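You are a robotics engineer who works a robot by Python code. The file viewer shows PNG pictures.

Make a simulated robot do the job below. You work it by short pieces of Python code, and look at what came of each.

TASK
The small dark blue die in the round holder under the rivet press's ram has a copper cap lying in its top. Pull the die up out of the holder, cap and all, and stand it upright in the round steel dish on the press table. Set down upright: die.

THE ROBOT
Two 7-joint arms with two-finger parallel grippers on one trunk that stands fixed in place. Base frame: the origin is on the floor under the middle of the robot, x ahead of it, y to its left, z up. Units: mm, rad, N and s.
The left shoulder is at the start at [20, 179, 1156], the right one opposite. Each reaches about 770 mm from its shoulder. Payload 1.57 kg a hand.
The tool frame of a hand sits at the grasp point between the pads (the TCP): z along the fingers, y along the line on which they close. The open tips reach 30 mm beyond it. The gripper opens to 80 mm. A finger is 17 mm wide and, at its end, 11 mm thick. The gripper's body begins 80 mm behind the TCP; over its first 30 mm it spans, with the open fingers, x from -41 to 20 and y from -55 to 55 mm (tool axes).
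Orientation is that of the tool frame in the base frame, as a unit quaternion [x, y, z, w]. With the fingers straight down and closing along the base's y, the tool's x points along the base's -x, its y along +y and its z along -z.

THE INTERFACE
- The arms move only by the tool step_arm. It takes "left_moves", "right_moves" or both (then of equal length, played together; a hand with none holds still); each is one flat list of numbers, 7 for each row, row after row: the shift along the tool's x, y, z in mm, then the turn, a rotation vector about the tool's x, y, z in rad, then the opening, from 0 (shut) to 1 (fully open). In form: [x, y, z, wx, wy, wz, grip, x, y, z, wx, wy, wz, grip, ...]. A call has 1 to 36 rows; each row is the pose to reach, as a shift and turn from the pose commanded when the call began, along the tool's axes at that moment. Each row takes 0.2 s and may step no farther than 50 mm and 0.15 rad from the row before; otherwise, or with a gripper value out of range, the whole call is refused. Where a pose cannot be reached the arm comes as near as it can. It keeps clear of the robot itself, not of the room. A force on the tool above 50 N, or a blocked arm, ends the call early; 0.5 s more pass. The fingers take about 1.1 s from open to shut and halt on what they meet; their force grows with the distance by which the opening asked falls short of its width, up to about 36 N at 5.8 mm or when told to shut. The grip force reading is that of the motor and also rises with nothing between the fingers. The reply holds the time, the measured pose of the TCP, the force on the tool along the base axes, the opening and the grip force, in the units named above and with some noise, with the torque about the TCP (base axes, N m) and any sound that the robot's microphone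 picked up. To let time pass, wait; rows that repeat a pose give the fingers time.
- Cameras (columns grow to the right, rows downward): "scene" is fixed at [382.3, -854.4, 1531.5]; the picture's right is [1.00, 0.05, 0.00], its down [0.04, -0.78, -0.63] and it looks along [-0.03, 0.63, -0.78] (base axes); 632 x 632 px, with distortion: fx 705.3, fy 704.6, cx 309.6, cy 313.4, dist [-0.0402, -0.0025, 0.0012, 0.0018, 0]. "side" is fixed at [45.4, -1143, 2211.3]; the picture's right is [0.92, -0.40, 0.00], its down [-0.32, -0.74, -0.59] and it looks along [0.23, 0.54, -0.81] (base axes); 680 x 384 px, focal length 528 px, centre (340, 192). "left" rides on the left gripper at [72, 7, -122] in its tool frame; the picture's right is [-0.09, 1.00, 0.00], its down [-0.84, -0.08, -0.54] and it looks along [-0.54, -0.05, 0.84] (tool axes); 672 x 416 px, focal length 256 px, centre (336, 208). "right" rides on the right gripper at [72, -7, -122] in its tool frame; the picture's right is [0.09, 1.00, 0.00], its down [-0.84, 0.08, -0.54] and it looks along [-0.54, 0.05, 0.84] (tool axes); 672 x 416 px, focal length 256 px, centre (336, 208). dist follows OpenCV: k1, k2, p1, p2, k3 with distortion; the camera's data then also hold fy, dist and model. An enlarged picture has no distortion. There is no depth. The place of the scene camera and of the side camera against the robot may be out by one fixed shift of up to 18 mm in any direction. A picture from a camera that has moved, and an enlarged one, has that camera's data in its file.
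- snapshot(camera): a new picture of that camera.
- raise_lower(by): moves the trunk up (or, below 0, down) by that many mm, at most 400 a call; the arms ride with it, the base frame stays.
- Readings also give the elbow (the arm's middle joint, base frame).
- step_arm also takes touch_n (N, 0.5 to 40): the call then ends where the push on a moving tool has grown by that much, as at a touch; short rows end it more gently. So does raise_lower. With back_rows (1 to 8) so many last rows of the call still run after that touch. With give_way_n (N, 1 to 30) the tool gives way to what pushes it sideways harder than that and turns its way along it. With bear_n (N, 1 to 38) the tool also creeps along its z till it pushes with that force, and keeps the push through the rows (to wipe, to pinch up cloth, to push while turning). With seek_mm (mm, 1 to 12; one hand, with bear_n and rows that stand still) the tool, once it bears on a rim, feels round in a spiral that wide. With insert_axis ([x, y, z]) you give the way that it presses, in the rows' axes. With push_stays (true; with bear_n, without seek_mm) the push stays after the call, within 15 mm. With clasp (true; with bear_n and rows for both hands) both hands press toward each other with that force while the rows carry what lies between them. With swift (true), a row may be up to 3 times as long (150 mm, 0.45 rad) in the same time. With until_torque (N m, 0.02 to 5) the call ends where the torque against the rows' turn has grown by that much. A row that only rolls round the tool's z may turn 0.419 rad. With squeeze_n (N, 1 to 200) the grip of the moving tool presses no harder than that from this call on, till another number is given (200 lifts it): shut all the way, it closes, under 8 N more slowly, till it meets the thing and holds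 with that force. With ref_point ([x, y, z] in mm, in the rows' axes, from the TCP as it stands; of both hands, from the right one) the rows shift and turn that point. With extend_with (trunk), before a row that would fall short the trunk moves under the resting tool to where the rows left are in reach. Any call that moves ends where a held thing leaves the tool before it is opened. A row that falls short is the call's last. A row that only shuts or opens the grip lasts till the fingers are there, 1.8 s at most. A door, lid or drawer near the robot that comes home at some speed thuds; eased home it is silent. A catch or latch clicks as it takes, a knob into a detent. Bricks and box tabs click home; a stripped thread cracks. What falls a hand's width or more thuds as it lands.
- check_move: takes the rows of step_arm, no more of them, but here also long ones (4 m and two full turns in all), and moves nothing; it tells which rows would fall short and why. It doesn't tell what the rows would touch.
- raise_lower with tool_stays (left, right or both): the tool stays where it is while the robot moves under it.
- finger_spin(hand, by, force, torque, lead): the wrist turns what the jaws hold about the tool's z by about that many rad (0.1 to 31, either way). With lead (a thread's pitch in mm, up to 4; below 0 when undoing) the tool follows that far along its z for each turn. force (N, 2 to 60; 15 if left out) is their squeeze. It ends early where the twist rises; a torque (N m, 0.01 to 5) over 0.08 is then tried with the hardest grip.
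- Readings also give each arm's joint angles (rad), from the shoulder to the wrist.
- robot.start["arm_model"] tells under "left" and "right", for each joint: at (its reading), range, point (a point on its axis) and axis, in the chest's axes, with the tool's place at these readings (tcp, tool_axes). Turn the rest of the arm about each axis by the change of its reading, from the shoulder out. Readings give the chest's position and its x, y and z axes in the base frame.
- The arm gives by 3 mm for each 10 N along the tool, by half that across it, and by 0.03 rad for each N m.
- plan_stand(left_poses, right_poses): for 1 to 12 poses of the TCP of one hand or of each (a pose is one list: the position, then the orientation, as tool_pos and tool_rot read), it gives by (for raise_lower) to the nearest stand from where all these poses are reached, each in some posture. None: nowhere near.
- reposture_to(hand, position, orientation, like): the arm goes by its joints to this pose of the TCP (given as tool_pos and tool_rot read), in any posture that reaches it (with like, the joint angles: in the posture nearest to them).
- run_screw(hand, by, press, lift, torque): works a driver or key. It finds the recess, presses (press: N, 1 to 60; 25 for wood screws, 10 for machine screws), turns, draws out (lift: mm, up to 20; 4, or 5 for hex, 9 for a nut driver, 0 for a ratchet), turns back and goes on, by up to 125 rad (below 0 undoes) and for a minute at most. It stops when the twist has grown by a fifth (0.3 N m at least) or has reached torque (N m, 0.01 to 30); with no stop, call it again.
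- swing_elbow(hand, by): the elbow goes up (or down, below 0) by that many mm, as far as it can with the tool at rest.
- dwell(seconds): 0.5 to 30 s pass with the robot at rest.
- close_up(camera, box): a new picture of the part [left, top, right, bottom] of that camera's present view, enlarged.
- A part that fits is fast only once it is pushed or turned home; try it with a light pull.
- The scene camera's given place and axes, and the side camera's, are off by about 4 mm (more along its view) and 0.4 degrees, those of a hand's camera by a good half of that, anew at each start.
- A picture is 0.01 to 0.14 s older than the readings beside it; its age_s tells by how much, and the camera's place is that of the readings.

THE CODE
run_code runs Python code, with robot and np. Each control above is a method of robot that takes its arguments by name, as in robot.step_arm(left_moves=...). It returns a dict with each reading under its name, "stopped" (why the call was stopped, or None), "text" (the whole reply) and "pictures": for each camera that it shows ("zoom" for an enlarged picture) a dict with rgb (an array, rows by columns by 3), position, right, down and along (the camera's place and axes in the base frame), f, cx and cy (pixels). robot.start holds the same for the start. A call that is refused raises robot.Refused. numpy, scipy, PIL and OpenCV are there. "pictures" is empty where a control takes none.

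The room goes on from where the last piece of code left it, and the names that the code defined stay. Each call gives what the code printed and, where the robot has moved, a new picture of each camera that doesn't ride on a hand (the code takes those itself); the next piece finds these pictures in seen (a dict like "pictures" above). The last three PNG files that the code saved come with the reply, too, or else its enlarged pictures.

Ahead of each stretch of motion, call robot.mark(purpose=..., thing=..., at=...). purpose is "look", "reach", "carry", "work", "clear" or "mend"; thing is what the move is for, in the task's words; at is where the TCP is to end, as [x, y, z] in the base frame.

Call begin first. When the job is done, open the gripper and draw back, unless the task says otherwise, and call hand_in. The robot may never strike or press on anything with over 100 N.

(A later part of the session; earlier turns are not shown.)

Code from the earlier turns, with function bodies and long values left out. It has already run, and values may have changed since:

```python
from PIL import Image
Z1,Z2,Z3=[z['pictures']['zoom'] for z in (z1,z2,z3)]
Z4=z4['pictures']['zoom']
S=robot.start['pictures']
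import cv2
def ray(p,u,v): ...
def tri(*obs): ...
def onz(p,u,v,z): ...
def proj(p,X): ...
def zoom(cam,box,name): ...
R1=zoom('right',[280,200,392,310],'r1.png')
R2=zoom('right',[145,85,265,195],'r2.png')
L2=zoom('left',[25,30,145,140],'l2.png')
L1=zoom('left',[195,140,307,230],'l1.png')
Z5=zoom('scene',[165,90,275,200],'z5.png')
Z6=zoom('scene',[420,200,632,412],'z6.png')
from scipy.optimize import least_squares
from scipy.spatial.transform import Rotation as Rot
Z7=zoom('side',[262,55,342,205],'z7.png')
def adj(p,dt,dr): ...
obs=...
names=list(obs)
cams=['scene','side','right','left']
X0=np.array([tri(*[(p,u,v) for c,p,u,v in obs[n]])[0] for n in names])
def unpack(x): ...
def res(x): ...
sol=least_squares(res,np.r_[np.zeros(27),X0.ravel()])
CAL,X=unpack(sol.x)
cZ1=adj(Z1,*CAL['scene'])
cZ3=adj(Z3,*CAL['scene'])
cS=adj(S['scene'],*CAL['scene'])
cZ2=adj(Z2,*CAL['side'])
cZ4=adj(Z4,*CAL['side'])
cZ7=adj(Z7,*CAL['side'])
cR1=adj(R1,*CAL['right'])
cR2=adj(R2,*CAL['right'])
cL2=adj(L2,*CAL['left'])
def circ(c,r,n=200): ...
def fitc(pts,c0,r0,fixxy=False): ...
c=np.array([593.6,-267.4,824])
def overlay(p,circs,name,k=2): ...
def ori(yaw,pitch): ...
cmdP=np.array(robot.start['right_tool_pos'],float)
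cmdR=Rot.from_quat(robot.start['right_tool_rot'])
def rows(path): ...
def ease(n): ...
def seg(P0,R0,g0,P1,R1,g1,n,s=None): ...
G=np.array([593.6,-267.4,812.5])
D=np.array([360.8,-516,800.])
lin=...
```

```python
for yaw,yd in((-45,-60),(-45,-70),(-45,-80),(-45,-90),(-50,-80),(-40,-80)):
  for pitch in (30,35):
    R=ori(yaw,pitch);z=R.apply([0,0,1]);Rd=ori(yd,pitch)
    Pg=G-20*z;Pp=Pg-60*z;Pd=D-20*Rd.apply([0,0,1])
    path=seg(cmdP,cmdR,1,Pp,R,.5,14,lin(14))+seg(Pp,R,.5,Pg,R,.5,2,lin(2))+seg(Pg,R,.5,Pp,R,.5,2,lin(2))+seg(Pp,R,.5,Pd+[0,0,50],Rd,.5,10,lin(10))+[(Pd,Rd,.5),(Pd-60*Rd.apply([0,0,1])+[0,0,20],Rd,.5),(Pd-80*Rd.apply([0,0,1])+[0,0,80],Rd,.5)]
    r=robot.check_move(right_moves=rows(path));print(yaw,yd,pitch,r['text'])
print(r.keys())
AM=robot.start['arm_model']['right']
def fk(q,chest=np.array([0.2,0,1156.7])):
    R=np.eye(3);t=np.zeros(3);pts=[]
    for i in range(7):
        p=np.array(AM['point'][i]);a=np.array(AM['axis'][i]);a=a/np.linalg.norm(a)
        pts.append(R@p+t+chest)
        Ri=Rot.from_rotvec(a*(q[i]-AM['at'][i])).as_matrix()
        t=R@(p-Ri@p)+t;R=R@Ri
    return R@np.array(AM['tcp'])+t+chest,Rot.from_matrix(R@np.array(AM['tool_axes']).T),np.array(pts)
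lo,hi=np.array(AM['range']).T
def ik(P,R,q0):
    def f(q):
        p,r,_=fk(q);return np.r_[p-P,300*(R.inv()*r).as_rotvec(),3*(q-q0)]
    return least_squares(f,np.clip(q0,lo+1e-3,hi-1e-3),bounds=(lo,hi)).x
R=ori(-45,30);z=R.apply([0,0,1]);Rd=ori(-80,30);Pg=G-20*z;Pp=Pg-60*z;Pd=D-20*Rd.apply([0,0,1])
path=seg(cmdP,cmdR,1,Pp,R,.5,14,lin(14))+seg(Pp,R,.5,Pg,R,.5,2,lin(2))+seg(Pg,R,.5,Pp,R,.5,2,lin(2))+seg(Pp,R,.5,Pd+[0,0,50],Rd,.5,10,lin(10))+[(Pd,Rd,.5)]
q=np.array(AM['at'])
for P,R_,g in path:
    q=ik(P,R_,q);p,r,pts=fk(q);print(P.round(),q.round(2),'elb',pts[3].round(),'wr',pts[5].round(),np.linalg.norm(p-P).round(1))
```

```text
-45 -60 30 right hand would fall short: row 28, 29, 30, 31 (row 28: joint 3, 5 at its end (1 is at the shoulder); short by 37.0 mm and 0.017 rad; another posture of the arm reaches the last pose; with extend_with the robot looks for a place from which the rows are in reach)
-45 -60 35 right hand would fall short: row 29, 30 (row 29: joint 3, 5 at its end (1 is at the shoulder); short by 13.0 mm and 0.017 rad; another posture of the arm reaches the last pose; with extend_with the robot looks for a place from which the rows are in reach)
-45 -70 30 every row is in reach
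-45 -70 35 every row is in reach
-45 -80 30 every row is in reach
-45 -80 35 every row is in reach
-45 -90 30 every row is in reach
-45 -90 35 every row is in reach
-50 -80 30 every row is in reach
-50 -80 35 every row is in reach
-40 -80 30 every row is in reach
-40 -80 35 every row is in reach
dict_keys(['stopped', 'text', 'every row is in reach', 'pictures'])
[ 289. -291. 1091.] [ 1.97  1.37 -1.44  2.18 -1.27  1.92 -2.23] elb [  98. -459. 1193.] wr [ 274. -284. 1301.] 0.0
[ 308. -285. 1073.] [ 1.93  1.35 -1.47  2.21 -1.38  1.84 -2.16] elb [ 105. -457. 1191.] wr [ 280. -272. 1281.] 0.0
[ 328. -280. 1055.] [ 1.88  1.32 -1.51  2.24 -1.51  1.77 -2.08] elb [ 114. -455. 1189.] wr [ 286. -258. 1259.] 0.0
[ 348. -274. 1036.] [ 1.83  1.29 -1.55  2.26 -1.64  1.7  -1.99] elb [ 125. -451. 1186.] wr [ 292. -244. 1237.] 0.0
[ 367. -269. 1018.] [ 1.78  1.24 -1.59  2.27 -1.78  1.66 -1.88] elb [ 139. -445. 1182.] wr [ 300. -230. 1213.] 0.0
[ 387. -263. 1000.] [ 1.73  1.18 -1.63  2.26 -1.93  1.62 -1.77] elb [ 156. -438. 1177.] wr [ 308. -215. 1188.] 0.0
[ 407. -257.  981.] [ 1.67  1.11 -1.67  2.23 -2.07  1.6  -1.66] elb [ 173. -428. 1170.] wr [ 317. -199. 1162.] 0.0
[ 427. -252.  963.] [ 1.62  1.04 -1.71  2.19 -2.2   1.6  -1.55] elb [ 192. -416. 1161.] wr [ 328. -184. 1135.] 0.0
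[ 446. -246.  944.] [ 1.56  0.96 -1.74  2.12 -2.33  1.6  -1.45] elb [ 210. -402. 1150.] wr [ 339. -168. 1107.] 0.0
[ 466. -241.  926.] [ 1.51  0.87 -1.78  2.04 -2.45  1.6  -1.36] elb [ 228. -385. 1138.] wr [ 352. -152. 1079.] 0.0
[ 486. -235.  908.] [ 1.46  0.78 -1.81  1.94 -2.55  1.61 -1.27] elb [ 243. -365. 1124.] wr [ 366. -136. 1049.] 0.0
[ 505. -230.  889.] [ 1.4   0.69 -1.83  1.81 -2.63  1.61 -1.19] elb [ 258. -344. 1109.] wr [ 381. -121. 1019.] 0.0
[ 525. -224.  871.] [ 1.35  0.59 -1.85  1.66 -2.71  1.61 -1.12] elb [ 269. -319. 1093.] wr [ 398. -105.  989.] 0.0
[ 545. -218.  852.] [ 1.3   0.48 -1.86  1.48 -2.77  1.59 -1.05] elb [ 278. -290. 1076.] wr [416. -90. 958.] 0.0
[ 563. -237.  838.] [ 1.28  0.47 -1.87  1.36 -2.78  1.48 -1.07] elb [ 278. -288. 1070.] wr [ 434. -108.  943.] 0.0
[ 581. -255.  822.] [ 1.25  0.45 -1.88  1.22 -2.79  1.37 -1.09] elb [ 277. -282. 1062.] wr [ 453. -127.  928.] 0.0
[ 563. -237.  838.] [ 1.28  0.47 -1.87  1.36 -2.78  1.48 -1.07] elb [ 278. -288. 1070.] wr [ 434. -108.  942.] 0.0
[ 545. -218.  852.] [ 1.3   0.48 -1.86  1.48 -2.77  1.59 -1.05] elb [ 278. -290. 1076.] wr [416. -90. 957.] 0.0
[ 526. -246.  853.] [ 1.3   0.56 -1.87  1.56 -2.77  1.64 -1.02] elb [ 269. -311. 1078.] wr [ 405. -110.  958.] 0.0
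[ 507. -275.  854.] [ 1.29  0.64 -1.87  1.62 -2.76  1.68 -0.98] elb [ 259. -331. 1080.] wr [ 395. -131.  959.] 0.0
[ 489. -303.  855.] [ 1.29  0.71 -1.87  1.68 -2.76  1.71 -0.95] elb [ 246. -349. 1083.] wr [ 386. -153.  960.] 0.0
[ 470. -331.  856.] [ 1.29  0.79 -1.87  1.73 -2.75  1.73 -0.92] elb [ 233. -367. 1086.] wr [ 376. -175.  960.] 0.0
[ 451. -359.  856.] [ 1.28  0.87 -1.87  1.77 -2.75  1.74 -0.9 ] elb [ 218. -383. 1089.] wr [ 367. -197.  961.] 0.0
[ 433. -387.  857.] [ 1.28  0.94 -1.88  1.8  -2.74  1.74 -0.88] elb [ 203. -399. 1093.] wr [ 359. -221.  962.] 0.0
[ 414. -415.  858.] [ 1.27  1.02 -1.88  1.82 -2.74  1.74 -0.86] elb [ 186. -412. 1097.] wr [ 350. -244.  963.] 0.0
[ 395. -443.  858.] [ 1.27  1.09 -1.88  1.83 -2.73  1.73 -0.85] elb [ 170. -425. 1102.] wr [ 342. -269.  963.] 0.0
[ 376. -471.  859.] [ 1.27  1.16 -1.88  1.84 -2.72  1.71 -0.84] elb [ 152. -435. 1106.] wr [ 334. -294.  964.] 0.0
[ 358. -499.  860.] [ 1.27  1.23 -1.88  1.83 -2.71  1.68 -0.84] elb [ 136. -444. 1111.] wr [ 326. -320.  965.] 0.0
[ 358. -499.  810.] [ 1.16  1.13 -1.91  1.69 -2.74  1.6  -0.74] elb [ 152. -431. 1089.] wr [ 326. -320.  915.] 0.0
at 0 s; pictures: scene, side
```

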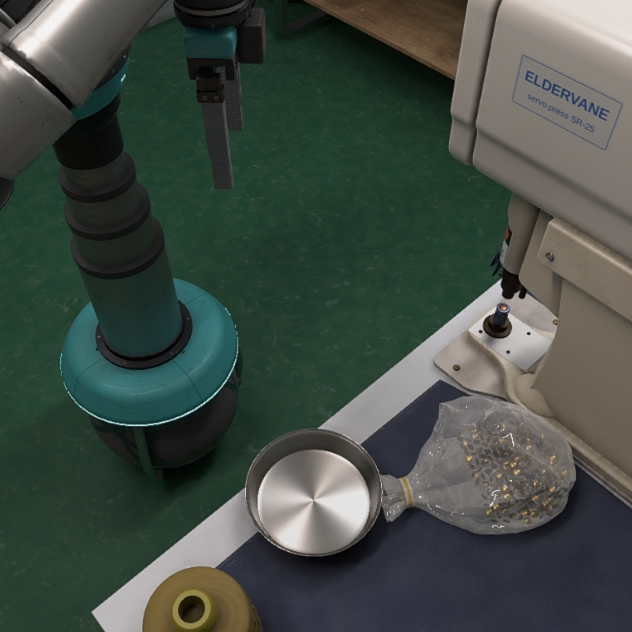

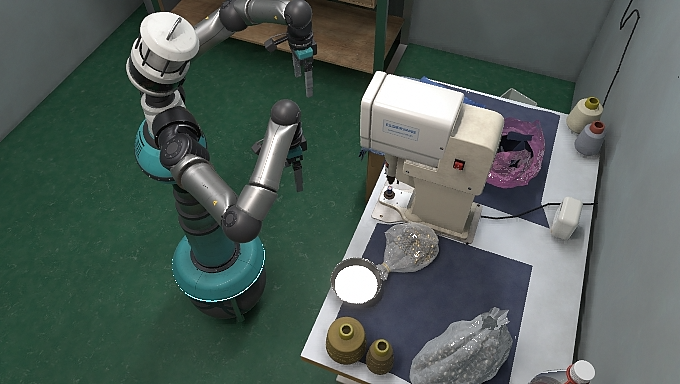

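```python
def go(path,**kw):
    global cmdP,cmdR,last
    last=robot.step_arm(right_moves=rows(path),**kw)
    if last['stopped'] is None: cmdP,cmdR=np.array(path[-1][0]),path[-1][1]
    else: cmdP,cmdR=np.array(last['right_tool_pos']),Rot.from_quat(last['right_tool_rot'])
    print(last['text']);print('cmd',cmdP.round(1),'rot err',(Rot.from_quat(last['right_tool_rot'])*cmdR.inv()).as_rotvec().round(4))
    return last
def bez(C,s):
    C=[np.array(c,float) for c in C]
    while len(C)>1:C=[a+(b-a)*s for a,b in zip(C[:-1],C[1:])]
    return C[0]
def steps(path):
    Ps=[cmdP]+[p[0] for p in path];Rs=[cmdR]+[p[1] for p in path]
    return np.linalg.norm(np.diff(Ps,axis=0),axis=1).round(1),max((a.inv()*b).magnitude() for a,b in zip(Rs[:-1],Rs[1:]))
RG=ori(-45,30);zg=RG.apply([0,0,1]);Pg=G-20*zg;Pp=Pg-55*zg
n=20
path=[(bez([cmdP,Pp-110*zg,Pp],s),r_,g) for s,(p_,r_,g) in zip(ease(n),seg(cmdP,cmdR,1,Pp,RG,.5,n))]
print(steps(path));ck=robot.check_move(right_moves=rows(path));print(ck['text'])
if 'every row is in reach' in ck['text']:
    robot.mark(purpose='reach',thing='die',at=Pg.round(1).tolist())
    go(path)
    H1=robot.snapshot(camera='right')['pictures']['right'];Image.fromarray(H1['rgb']).resize((1344,832),Image.LANCZOS).save('h1.png')
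    u,v=proj(H1,[593.6,-267.4,820]);print(u,v)
    H1z=zoom('right',[int(u-100),int(v-62),int(u+100),int(v+62)],'h1z.png')
```

```text
(array([ 4. , 11.8, 19. , 25.1, 29.9, 33.2, 35. , 35.2, 34.1, 31.9, 28.9,
       25.5, 21.9, 18.4, 15.2, 12.2,  9.4,  6.7,  4.1,  1.4]), 0.10063885618597684)
every row is in reach
t: 4.5
left_tool_pos: [397.2, -58.2, 1189.7]
left_tool_rot: [-0.001, 1.0, 0.001, 0.0]
left_ft_force: [-0.1, -0.3, -0.4]
left_wrist_torque: [0.01, 0.0, -0.02]
left_width: 79.9
left_finger_force: 0.0
left_joint angles: [2.019, 0.026, -1.347, 1.1, -1.251, 1.965, -1.953]
left_elbow: [281.5, 161.6, 1290.1]
right_tool_pos: [546.7, -222.1, 849.6]
right_tool_rot: [0.332, 0.801, -0.192, 0.46]
right_ft_force: [0.2, -0.1, 0.3]
right_wrist_torque: [0.01, -0.02, -0.03]
right_width: 41.3
right_finger_force: 0.1
right_joint angles: [1.4, 0.443, -2.033, 1.459, -2.658, 1.531, -0.958]
right_elbow: [291.3, -280.9, 1096.6]
right joints allow a turn about the tool's z of: [4.014, -2.269]
trunk travel left (down, up): [-209.0, 361.0]
chest position: [0.2, 0.0, 1157.1]
chest axes: [[1.0, 0.0, 0.0], [0.0, 1.0, 0.0], [0.0, 0.0, 1.0]]
cmd [ 547.7 -221.5  850. ] rot err [ 0.0011  0.0041 -0.0017]
335.325490726372 162.50109263436758
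at 4 s; pictures: scene, side, h1.png, h1z.png
```

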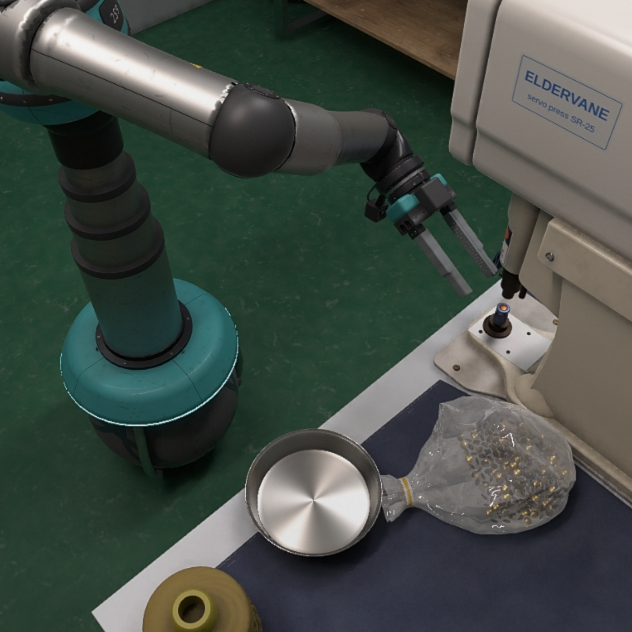

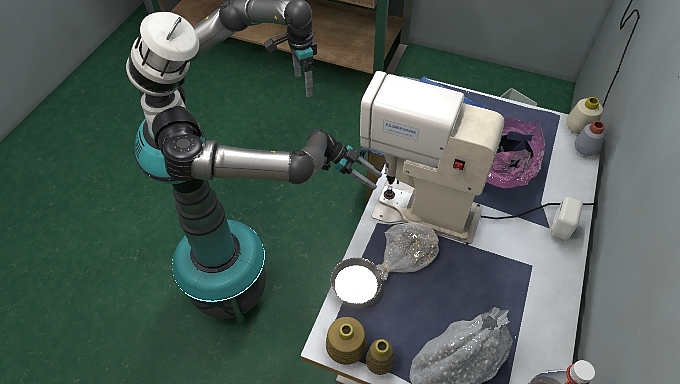

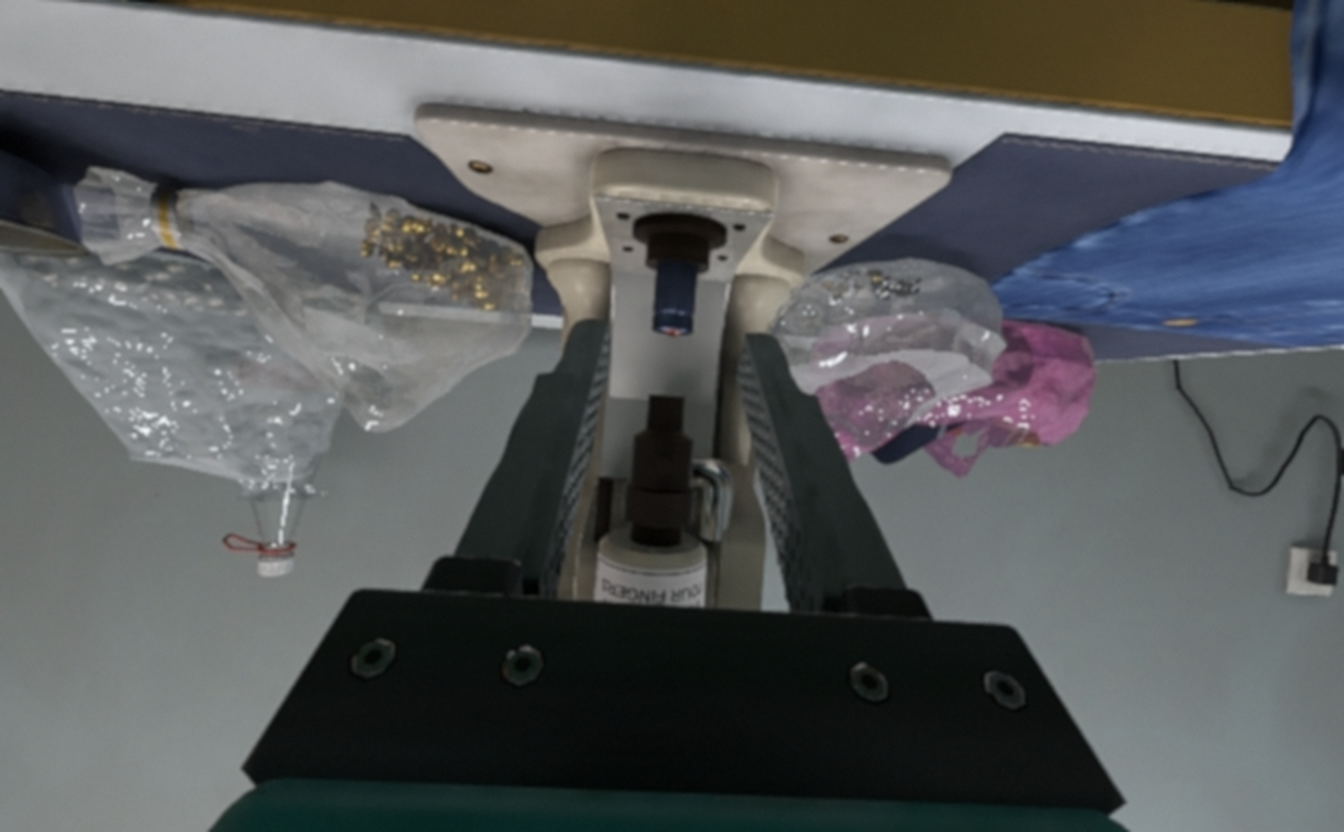

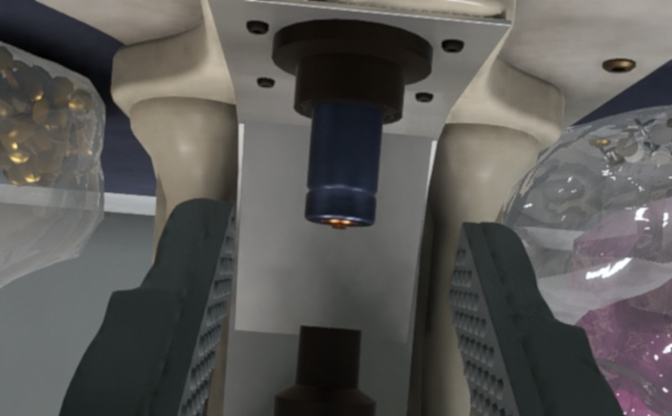

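```python
T0=(np.array(robot.start['right_tool_pos']),Rot.from_quat(robot.start['right_tool_rot']))
T1=(np.array(last['right_tool_pos']),Rot.from_quat(last['right_tool_rot']))
H1a=zoom('right',[282,100,394,169],'h1a.png')
H1b=zoom('right',[282,145,394,214],'h1b.png')
Z8=zoom('scene',[425,235,535,345],'z8.png')
for s in(-1,1):
    P=T1[0]+T1[1].apply([8.5,s*41.3/2,30]);P2=T1[0]+T1[1].apply([-8.5,s*41.3/2,30])
    print(proj(H1b,P),proj(H1b,P2),proj(adj(Z8,*CAL['scene']),P),proj(adj(Z8,*CAL['scene']),P2))
for n_,P in zip(names,X):print(n_,proj(H1a,P).round(1))
```

```text
[123.21982117 103.42596654] [119.92921021 246.79689619] [237.45115507 346.64690986] [278.68769864 325.29965134]
[514.01856051 137.24309445] [489.83271557 277.10884423] [353.36158847 254.51739809] [395.76957624 232.02033334]
cap [317.1 408.8]
A [169.3  58.6]
B [184.9 158. ]
C [466.  184.9]
bn [-255.6  -85.3]
bf [815.  130.2]
dish [-2287.7  -221.3]
cloth [-467.6 -184.2]
cloth2 [1306.1 -179. ]
at 4 s; pictures: h1a.png, h1b.png, z8.png
```

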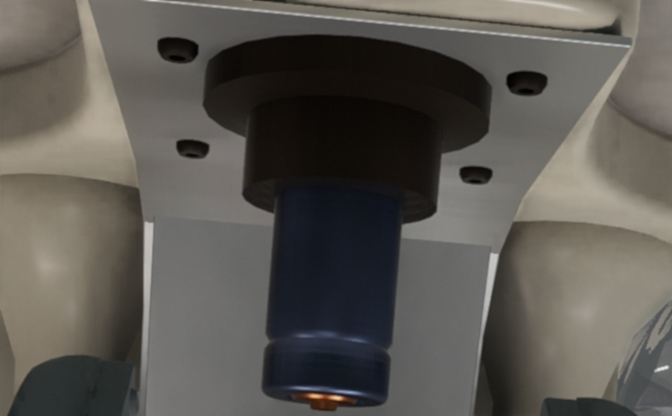

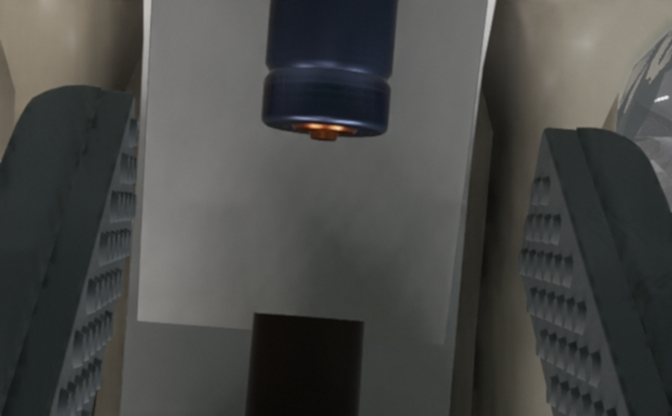

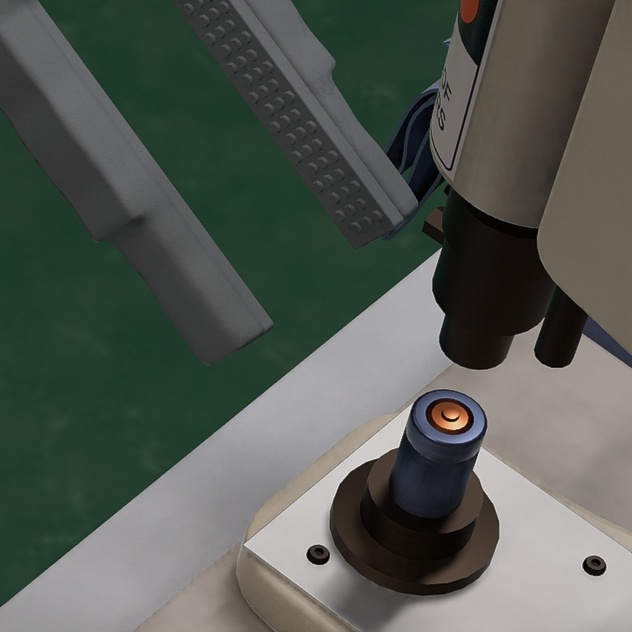

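```python
obs2={k:list(v) for k,v in obs.items()}
obs2['cap'].append(('h1',H1a,323,407));obs2['A'].append(('h1',H1a,176.5,57));obs2['B'].append(('h1',H1a,192,154));obs2['C'].append(('h1',H1a,475.5,180))
obs2['bf'].append(('h1',H1z,619,67))
def unpack2(x):
    C,X_=unpack(x[:-6])
    M=T1[1]*T0[1].inv()
    C['h1']=(M.apply(C['right'][0])+x[-6:-3],M.apply(C['right'][1])+x[-3:])
    return C,X_
def tp(v,T=None):
    T=T or T1;return T[0]+T[1].apply(v)
hw=21.65
fo=[('h1',H1b,tp([8.5,-hw,30]),135,93,(2,5)),('h1',H1b,tp([8.5,hw,30]),545,128,(2,5)),
    ('scene',Z8,tp([8.5,hw,30]),355,248.5,(2,2)),('scene',Z8,tp([-8.5,hw,30]),395,226,(2,2)),('scene',Z8,tp([-8.5,-hw,30]),273.5,325,(2,2))]
def res2(x):
    C,X_=unpack2(x);r=[]
    for n,P in zip(names,X_):
        for c,p,u,v in obs2[n]: r+=list((proj(adj(p,*C[c]),P)-[u,v])/1.0)
    for c,p,P,u,v,s in fo: r+=list((proj(adj(p,*C[c]),P)-[u,v])/np.array(s))
    r+=list((proj(adj(Z5,*C['scene']),[277.6,-255.4,1079.8])-[442,233])/8)
    for i in range(4):
        r+=list(x[6*i:6*i+3]/(3 if i<2 else 1.7))+list(x[6*i+3:6*i+6]/(0.005 if i<2 else 0.003))
    r+=list(x[24:27]/9)+list(x[-6:-3]/0.5)+list(x[-3:]/0.002)
    return np.array(r)
sol2=least_squares(res2,np.r_[sol.x,np.zeros(6)])
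CAL2,X2=unpack2(sol2.x);print(sol2.cost,CAL2)
for n_,P in zip(names,X2):print(n_,P.round(1))
print(res2(sol2.x).round(1))
cap=X2[0];print('cap in tool',T1[1].inv().apply(cap-T1[0]))
a=adj(H1a,*CAL2['h1']);b=adj(H1b,*CAL2['h1']);s1=adj(Z1,*CAL2['scene'])
print('dietop',fitc([(s1,[(267,300),(305,275),(344,303),(306,329)])],cap,8,True))
print('diebase',fitc([(s1,[(247,372),(282,404),(318,385)])],cap-[0,0,25],8,True))
def atdepth(p,u,v,c):
    o,d=ray(p,u,v);t=((c[:2]-o[:2])@d[:2])/(d[:2]@d[:2]);return (o+t*d).round(1)
print('ram',atdepth(b,254,314,cap),atdepth(b,363,322,cap),'die',atdepth(b,262,118,cap),atdepth(b,388,127,cap),'holder',atdepth(a,244,193,cap),atdepth(a,437,209,cap))
```

```text
9.92978881912747 {'scene': (array([ -7.29323123,   4.87528698, -10.31199081]), array([-0.00265623,  0.00482555, -0.00195535])), 'side': (array([-6.65422373,  4.23820662, -9.18543644]), array([-7.73659733e-05,  6.64730433e-04, -1.25258530e-03])), 'right': (array([ 0.81942659, -1.77438982,  0.04631995]), array([ 0.00100165, -0.00012639, -0.00245416])), 'left': (array([ 1.90100796, -0.51564628,  0.2080524 ]), array([-0.00198587, -0.00194425,  0.00504786])), 'h1': (array([-0.99583055, -1.8028142 ,  0.95064454]), array([ 0.00100831, -0.00250455, -0.00100324]))}
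cap [ 593.5 -269.2  825.2]
A [ 570.8 -277.9  784.3]
B [ 602.8 -309.8  784.3]
C [ 633.9 -278.5  784.2]
bn [ 538.  -325.   767.8]
bf [ 680.2 -244.1  767.5]
dish [ 360.9 -517.   773.1]
cloth [ 516.9 -339.8  760.1]
cloth2 [ 627.2 -167.3  760.5]
[-0.6  0.4  0.1 -0.2 -0.2  0.9  0.2  0.1 -0.3  0.1  0.1  0.1 -0.3 -0.
  0.2  0.1 -0.3  0.1 -0.2  0.2 -0.4 -0.1 -0.1  0.   0.3  0.2  0.5 -0.6
  0.2  0.   0.4  0.  -0.5 -0.4 -0.2  0.4 -0.2 -0.2  0.1  0.5  0.1 -0.1
  0.1  0.1  0.3  0.   0.5 -0.5 -0.2  0.2  0.1 -0.1  0.1 -0.7 -0.1  0.6
  0.5 -0.2 -0.   0.1  0.3 -0.6 -0.3  0.1  0.2 -0.2 -0.1  0.2 -0.5  0.
 -0.  -0.  -0.4  0.1  0.8  0.1  0.2 -0.4  0.4 -0.6 -0.2  0.2 -0.4 -0.5
  1.  -0.4 -0.  -0.   0.  -0.   0.1 -0.3  0.5 -1.   0.   0.3 -0.  -0.8
  1.1 -0.3  0.1 -0.7 -0.6  1.7 -0.7  0.5 -1.  -0.  -0.6  0.4 -0.4 -0.3
 -0.3]
cap in tool [-1.23260488e+01 -3.94558115e-02  6.97063053e+01]
dietop (array([  593.5, -1320.8,   824.3,     8.2]), np.float64(0.33))
diebase (array([ 5.51230e+03, -1.39918e+04,  7.97600e+02,  8.10000e+00]), np.float64(0.44))
ram [ 588.3 -274.4  849.5] [ 598.3 -263.7  849.4] die [ 587.6 -275.1  823.3] [ 599.1 -262.8  823.2] holder [ 584.3 -278.   798. ] [ 601.8 -259.2  798. ]
at 4 s; pictures: none, as the robot has not moved
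```

```python
G=np.array([593.5,-269.2,813.5]);Pg=G-20*zg
off=T1[0]-cmdP
robot.mark(purpose='reach',thing='die',at=Pg.round(1).tolist())
go(seg(cmdP,cmdR,.5,Pg-off,RG,.36,8))
def TT():return (np.array(last['right_tool_pos']),Rot.from_quat(last['right_tool_rot']))
def hcal(p):
    M=TT()[1]*T1[1].inv();return adj(p,M.apply(CAL2['h1'][0]),M.apply(CAL2['h1'][1]))
T2=TT();print('G in tool',T2[1].inv().apply(G-T2[0]))
H2=zoom('right',[262,120,412,213],'h2.png');print(proj(hcal(H2),cap))
Z9=zoom('scene',[450,255,560,365],'z9.png')
```

```text
t: 6.3
left_tool_pos: [397.3, -58.1, 1189.6]
left_tool_rot: [-0.001, 1.0, 0.001, 0.0]
left_ft_force: [-0.3, 0.3, 0.4]
left_wrist_torque: [-0.02, 0.0, 0.04]
left_width: 79.9
left_finger_force: 0.1
left_joint angles: [2.019, 0.026, -1.347, 1.1, -1.251, 1.965, -1.953]
left_elbow: [281.5, 161.6, 1290.1]
right_tool_pos: [582.0, -257.2, 823.8]
right_tool_rot: [0.33, 0.801, -0.192, 0.461]
right_ft_force: [-0.6, -0.1, -0.1]
right_wrist_torque: [0.01, -0.02, 0.01]
right_width: 30.5
right_finger_force: 0.1
right_joint angles: [1.344, 0.422, -2.046, 1.215, -2.679, 1.326, -1.016]
right_elbow: [284.2, -276.8, 1080.9]
right joints allow a turn about the tool's z of: [4.189, -2.269]
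trunk travel left (down, up): [-209.0, 361.0]
chest position: [0.2, 0.0, 1157.0]
chest axes: [[1.0, 0.0, 0.0], [0.0, 1.0, 0.0], [0.0, 0.0, 1.0]]
cmd [ 582.2 -256.3  823.9] rot err [-0.0014  0.0033  0.0019]
G in tool [ 0.58642145 -0.35073278 19.54157354]
[329.73176868 356.84104688]
at 6 s; pictures: scene, side, h2.png, z9.png
```

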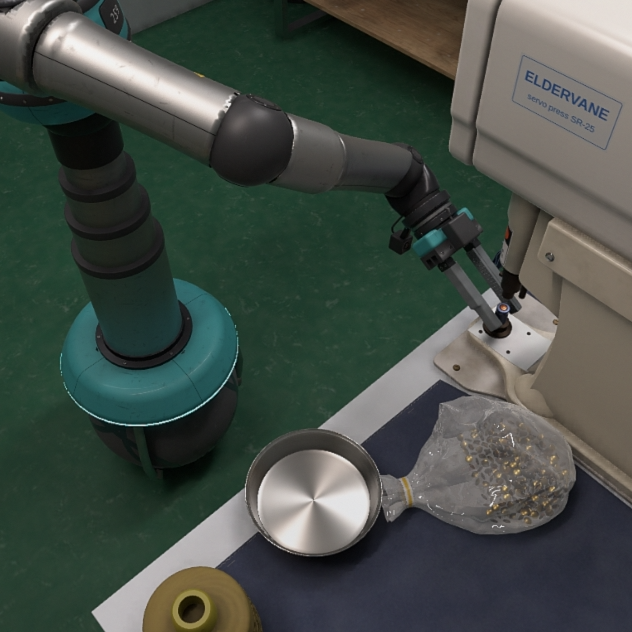

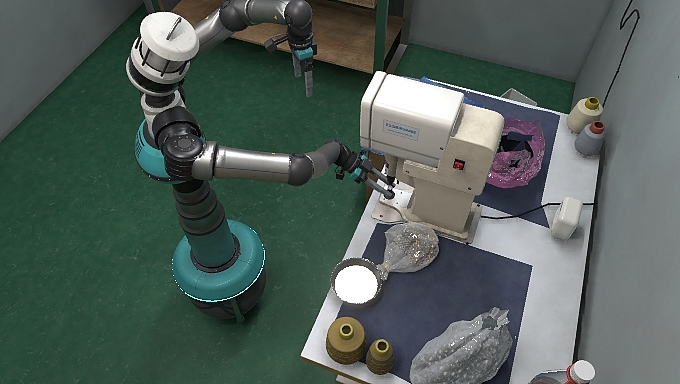

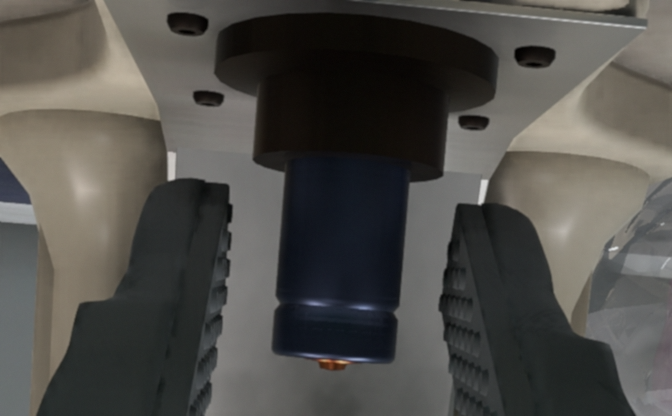

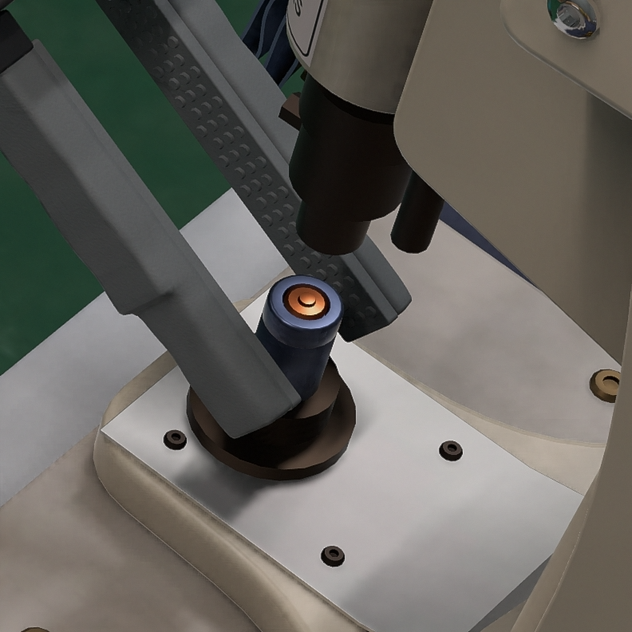

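```python
go([(cmdP,cmdR,0.0)],squeeze_n=30)
T3=TT()
H3=zoom('right',[262,120,412,213],'h3.png')
Z10=zoom('scene',[450,255,560,365],'z10.png')
```

```text
t: 7.3
left_tool_pos: [397.3, -58.0, 1189.6]
left_tool_rot: [-0.001, 1.0, 0.001, 0.0]
left_ft_force: [0.4, -0.4, 0.3]
left_mean force: [-0.22, -0.1, -0.27]
left_wrist_torque: [-0.03, -0.01, 0.0]
left_width: 79.9
left_finger_force: 0.1
left_joint angles: [2.019, 0.026, -1.347, 1.1, -1.251, 1.965, -1.953]
left_elbow: [281.5, 161.6, 1290.1]
right_tool_pos: [583.0, -257.7, 824.6]
right_tool_rot: [0.33, 0.801, -0.191, 0.462]
right_ft_force: [0.3, -0.2, 1.1]
right_mean force: [-0.29, -0.03, -0.04]
right_wrist_torque: [-0.02, -0.01, -0.01]
right_width: 16.2
right_finger_force: 27.4
right_joint angles: [1.342, 0.422, -2.046, 1.211, -2.677, 1.326, -1.016]
right_elbow: [284.2, -276.8, 1080.9]
right joints allow a turn about the tool's z of: [4.189, -2.269]
trunk travel left (down, up): [-209.0, 361.0]
chest position: [0.2, 0.1, 1157.0]
chest axes: [[1.0, 0.0, 0.0], [0.0, 1.0, -0.0001], [0.0, 0.0001, 1.0]]
cmd [ 582.2 -256.3  823.9] rot err [-0.0005  0.001   0.0032]
at 7 s; pictures: scene, side, h3.png, z10.png
```

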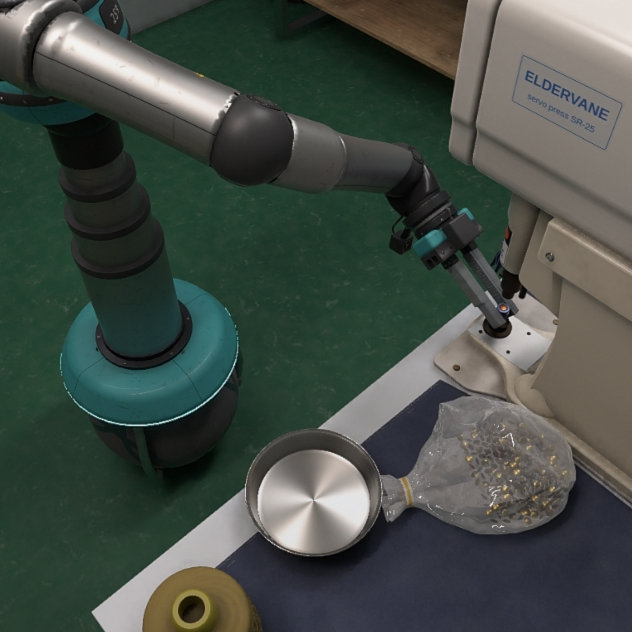

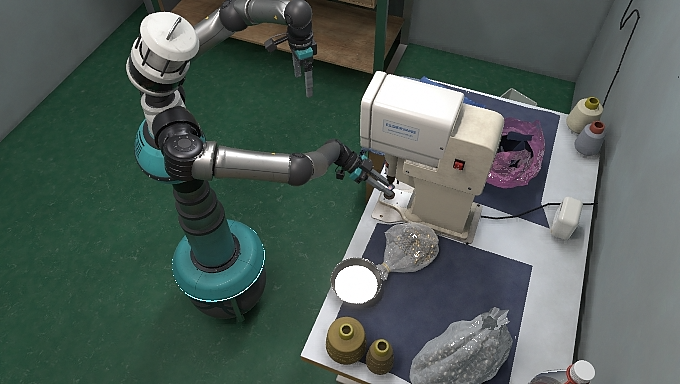

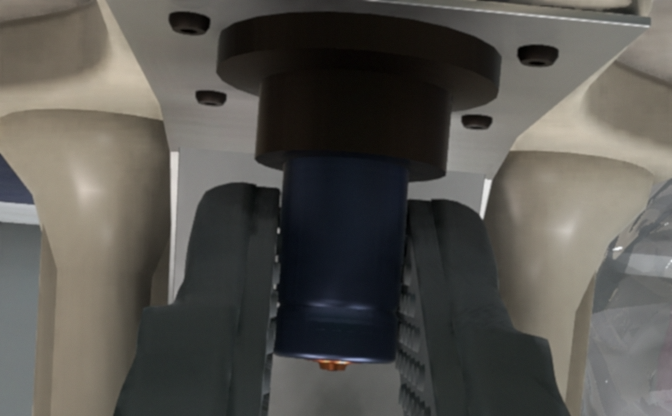

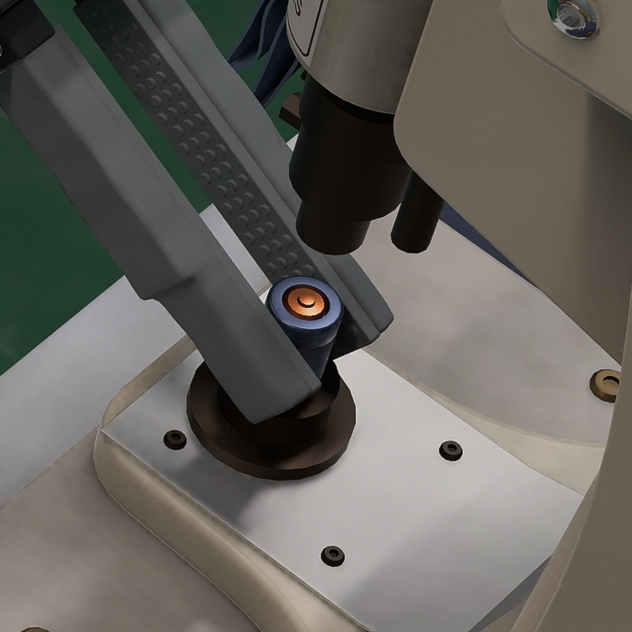

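```python
Pl=cmdP+[0,0,18]
robot.mark(purpose='work',thing='die',at=Pl.round(1).tolist())
go(seg(cmdP,cmdR,0,Pl,cmdR,0,12),touch_n=20)
T4=TT()
H4=zoom('right',[232,90,442,220],'h4.png')
Image.fromarray((255*(H4['rgb']/255.)**0.6).astype(np.uint8)).resize((1344,832),Image.LANCZOS).save('h4.png')
Z11=zoom('scene',[450,255,560,365],'z11.png')
```

```text
t: 9.9
left_tool_pos: [397.3, -58.1, 1189.6]
left_tool_rot: [-0.001, 1.0, 0.001, 0.0]
left_ft_force: [0.4, 0.2, -0.4]
left_wrist_torque: [0.0, -0.03, 0.03]
left_width: 79.9
left_finger_force: 0.1
left_joint angles: [2.019, 0.026, -1.347, 1.1, -1.251, 1.965, -1.953]
left_elbow: [281.5, 161.6, 1290.1]
right_tool_pos: [582.0, -256.7, 842.7]
right_tool_rot: [0.33, 0.801, -0.191, 0.461]
right_ft_force: [0.8, 0.5, 0.1]
right_wrist_torque: [0.02, -0.01, -0.02]
right_width: 16.1
right_finger_force: 26.8
right_joint angles: [1.384, 0.447, -2.039, 1.271, -2.662, 1.356, -1.035]
right_elbow: [284.4, -281.9, 1094.3]
right joints allow a turn about the tool's z of: [4.189, -2.094]
trunk travel left (down, up): [-209.0, 361.0]
chest position: [0.2, 0.0, 1157.0]
chest axes: [[1.0, 0.0, 0.0], [0.0, 1.0, 0.0], [0.0, 0.0, 1.0]]
cmd [ 582.2 -256.3  841.9] rot err [0.0002 0.0026 0.0028]
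at 10 s; pictures: scene, side, h4.png, z11.png
```

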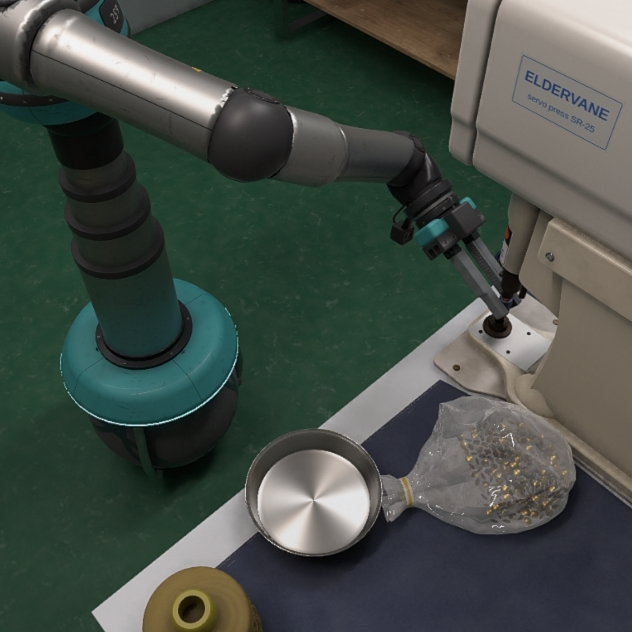

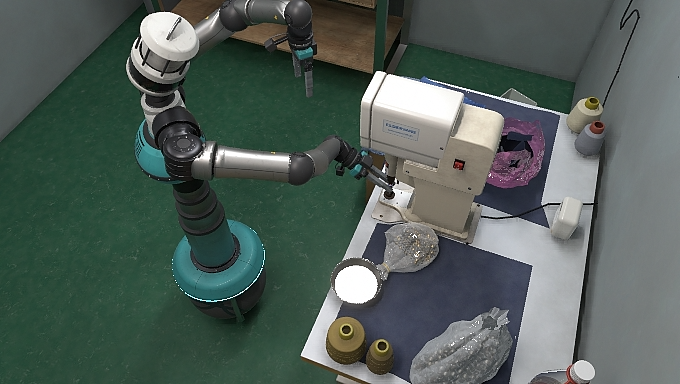

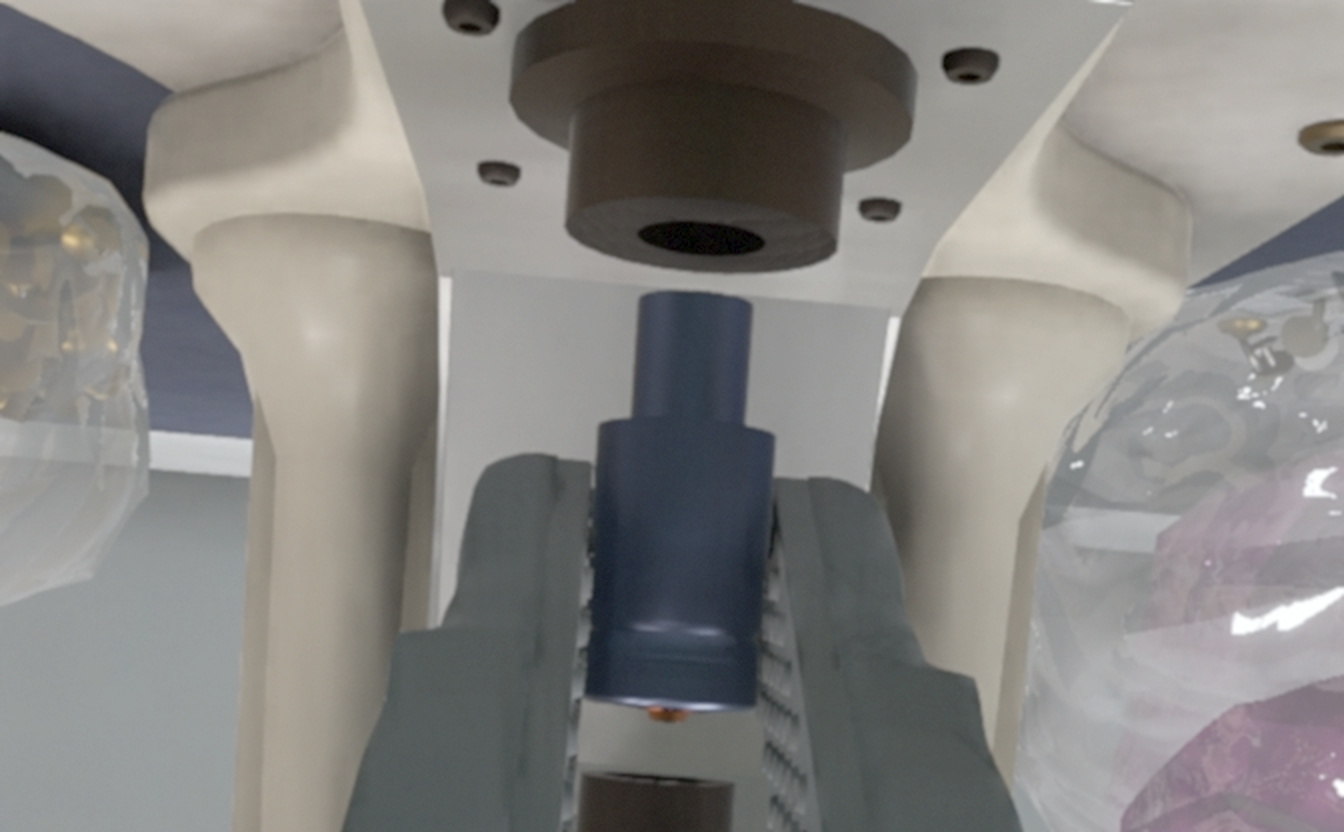

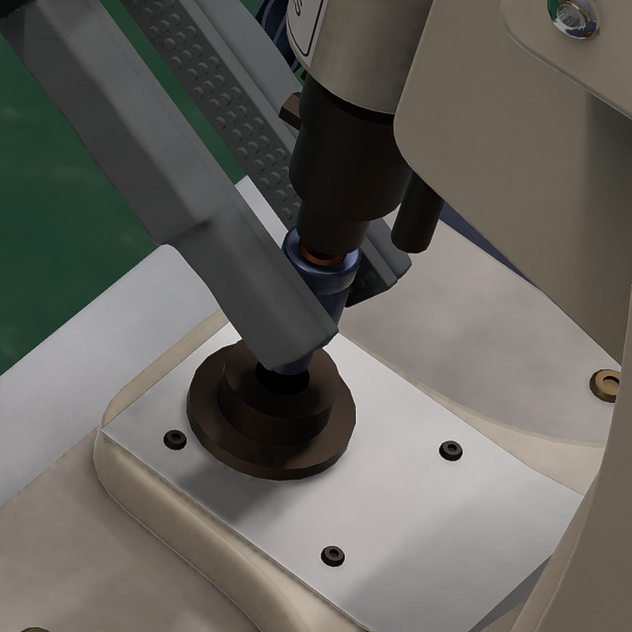

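```python
h=hcal(H4)
capT=T3[1].inv().apply(cap-T3[0]);capn=T4[0]+T4[1].apply(capT);print(capn)
print('stem',atdepth(h,320,149,capn),atdepth(h,376,152.5,capn),'shoulder',atdepth(h,299,212.5,capn),atdepth(h,387,217.5,capn),'cap',atdepth(h,333,360,capn),'hole',atdepth(h,351,119,cap))
B3=np.array([593.5,-269.2,785.6]);BT=T3[1].inv().apply(B3-T3[0]);print('BT',BT)
B0=cmdP+cmdR.apply(BT)
DC=np.array([361,-517.,773.])
ctrl=[B0,B0+[-55,55,0],[470,-300,830],[361,-517,860],[361,-517,850],DC+[0,0,10]]
ss=np.linspace(0,1,1000);PP=np.array([bez(ctrl,s) for s in ss]);Ls=np.r_[0,np.cumsum(np.linalg.norm(np.diff(PP,axis=0),axis=1))]
n=30;t=np.arange(1,n+1)/n;e=0.5*ease(n)+0.5*(10*t**3-15*t**4+6*t**5)
path=[]
for a_ in e:
    L=a_*Ls[-1];B=bez(ctrl,np.interp(L,Ls,ss))
    w=np.clip((L-10)/(Ls[-1]-45),0,1);w=0.5*w+0.5*(3*w*w-2*w**3)
    R_=ori(-45-35*w,30);path.append((B-R_.apply(BT),R_,0.0))
    print(B.round(1),'from ram',np.linalg.norm(B[:2]-cap[:2]).round(),'from dish',np.linalg.norm(B[:2]-DC[:2]).round())
print(steps(path));print(robot.check_move(right_moves=rows(path))['text'])
```

```text
[ 592.53223468 -268.22878298  843.24995937]
stem [ 588.9 -272.   804.5] [ 596.  -264.1  804.3] shoulder [ 586.7 -274.   816.8] [ 597.9 -261.7  816.4] cap [ 592.8 -267.9  844.1] hole [ 593.7 -269.1  798. ]
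BT [25.98483346 -0.71540124 32.9814589 ]
[ 592.3 -267.4  802.9] from ram 2.0 from dish 340.0
[ 590.7 -265.9  802.9] from ram 4.0 from dish 340.0
[ 587.7 -263.3  803. ] from ram 8.0 from dish 340.0
[ 582.7 -259.8  803.2] from ram 14.0 from dish 340.0
[ 575.3 -256.2  803.9] from ram 22.0 from dish 337.0
[ 565.1 -254.3  805.2] from ram 32.0 from dish 333.0
[ 552.6 -255.9  807.3] from ram 43.0 from dish 324.0
[ 539.2 -261.6  810. ] from ram 55.0 from dish 311.0
[ 525.5 -270.9  813.1] from ram 68.0 from dish 296.0
[ 511.7 -283.2  816.5] from ram 83.0 from dish 278.0
[ 498.  -297.7  819.9] from ram 100.0 from dish 259.0
[ 484.4 -314.2  823.4] from ram 118.0 from dish 237.0
[ 470.9 -332.   826.8] from ram 138.0 from dish 215.0
[ 457.6 -350.9  830. ] from ram 159.0 from dish 192.0
[ 444.6 -370.5  833. ] from ram 180.0 from dish 169.0
[ 432.1 -390.4  835.5] from ram 202.0 from dish 145.0
[ 420.  -410.2  837.6] from ram 224.0 from dish 122.0
[ 408.6 -429.7  839.1] from ram 245.0 from dish 99.0
[ 397.9 -448.5  839.7] from ram 265.0 from dish 78.0
[ 388.  -466.2  839.2] from ram 285.0 from dish 58.0
[ 379.1 -482.5  837.1] from ram 302.0 from dish 39.0
[ 371.4 -496.9  832.8] from ram 318.0 from dish 23.0
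[ 365.6 -508.1  825. ] from ram 330.0 from dish 10.0
[ 362.5 -514.1  814.3] from ram 337.0 from dish 3.0
[ 361.4 -516.3  804.1] from ram 339.0 from dish 1.0
[ 361.1 -516.9  795.9] from ram 340.0 from dish 0.0
[ 361.  -517.   789.8] from ram 340.0 from dish 0.0
[ 361.  -517.   785.8] from ram 340.0 from dish 0.0
[ 361.  -517.   783.6] from ram 340.0 from dish 0.0
[ 361. -517.  783.] from ram 340.0 from dish 0.0
(array([ 0.6,  2.2,  4. ,  6.1,  8.2, 10.4, 12.5, 14.6, 16.5, 18.2, 19.8,
       21. , 22. , 22.7, 23. , 23.1, 22.8, 22.1, 21.2, 20. , 18.5, 16.7,
       14.7, 12.6, 10.5,  8.3,  6.1,  4. ,  2.2,  0.6]), 0.04905374532510693)
every row is in reach
at 10 s; pictures: scene, side
```

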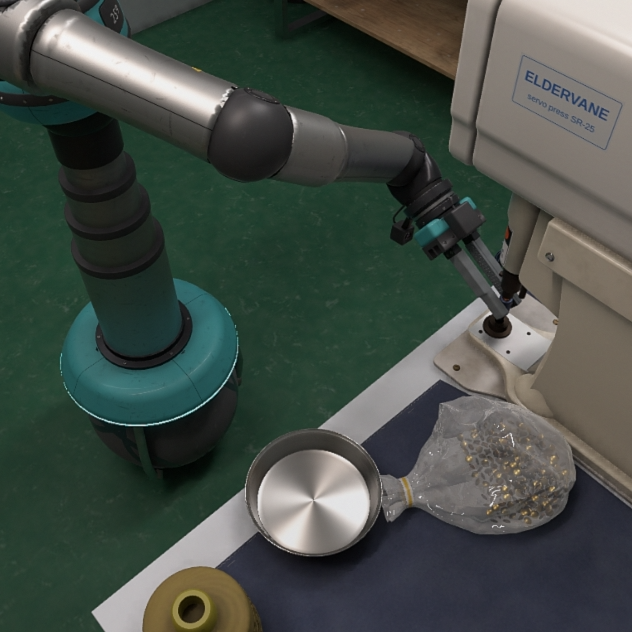

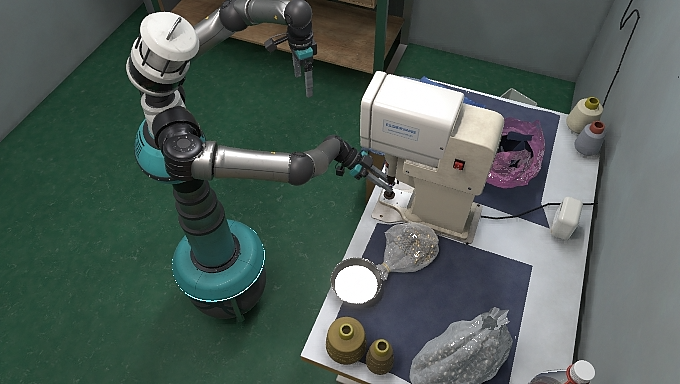

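```python
RD=ori(-80,30);Pset=DC-RD.apply(BT)
robot.mark(purpose='carry',thing='die',at=Pset.round(1).tolist())
go(path)
T5=TT();print('bottom',T5[0]+T5[1].apply(BT),'axis',(T5[1]*T3[1].inv()).apply([0,0,1]))
H5=zoom('right',[232,90,442,220],'h5.png')
Image.fromarray((255*(H5['rgb']/255.)**0.6).astype(np.uint8)).resize((1344,832),Image.LANCZOS).save('h5.png')
Z12=zoom('scene',[260,425,370,535],'z12.png')
Z13=zoom('side',[320,245,395,315],'z13.png')
print(proj(adj(Z12,*CAL2['scene']),T5[0]+T5[1].apply([BT,capT])))
```

```text
t: 16.2
left_tool_pos: [397.3, -58.2, 1189.6]
left_tool_rot: [-0.001, 1.0, 0.001, 0.0]
left_ft_force: [-0.5, -0.7, 0.8]
left_wrist_torque: [-0.01, 0.02, -0.03]
left_width: 79.9
left_finger_force: 0.0
left_joint angles: [2.019, 0.026, -1.347, 1.1, -1.251, 1.965, -1.953]
left_elbow: [281.5, 161.6, 1290.1]
right_tool_pos: [358.9, -502.1, 821.1]
right_tool_rot: [0.556, 0.665, -0.319, 0.383]
right_ft_force: [-0.6, 0.6, -1.1]
right_wrist_torque: [0.02, 0.0, 0.0]
right_width: 16.1
right_finger_force: 26.7
right_joint angles: [1.337, 1.129, -2.11, 1.712, -2.674, 1.569, -0.705]
right_elbow: [157.1, -429.9, 1110.1]
right joints allow a turn about the tool's z of: [3.84, -2.443]
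trunk travel left (down, up): [-209.0, 361.0]
chest position: [0.2, -0.1, 1157.0]
chest axes: [[1.0, 0.0, 0.0], [0.0, 1.0, 0.0001], [0.0, -0.0001, 1.0]]
cmd [ 359.  -501.5  822. ] rot err [ 0.0037 -0.001   0.0045]
bottom [ 361.0066916  -517.40419441  782.05075565] axis [-0.00210077 -0.00348575  0.99999172]
[[308.24057929 412.53039073]
 [307.71753509 323.79136382]]
at 16 s; pictures: scene, side, h5.png, z12.png, z13.png
```

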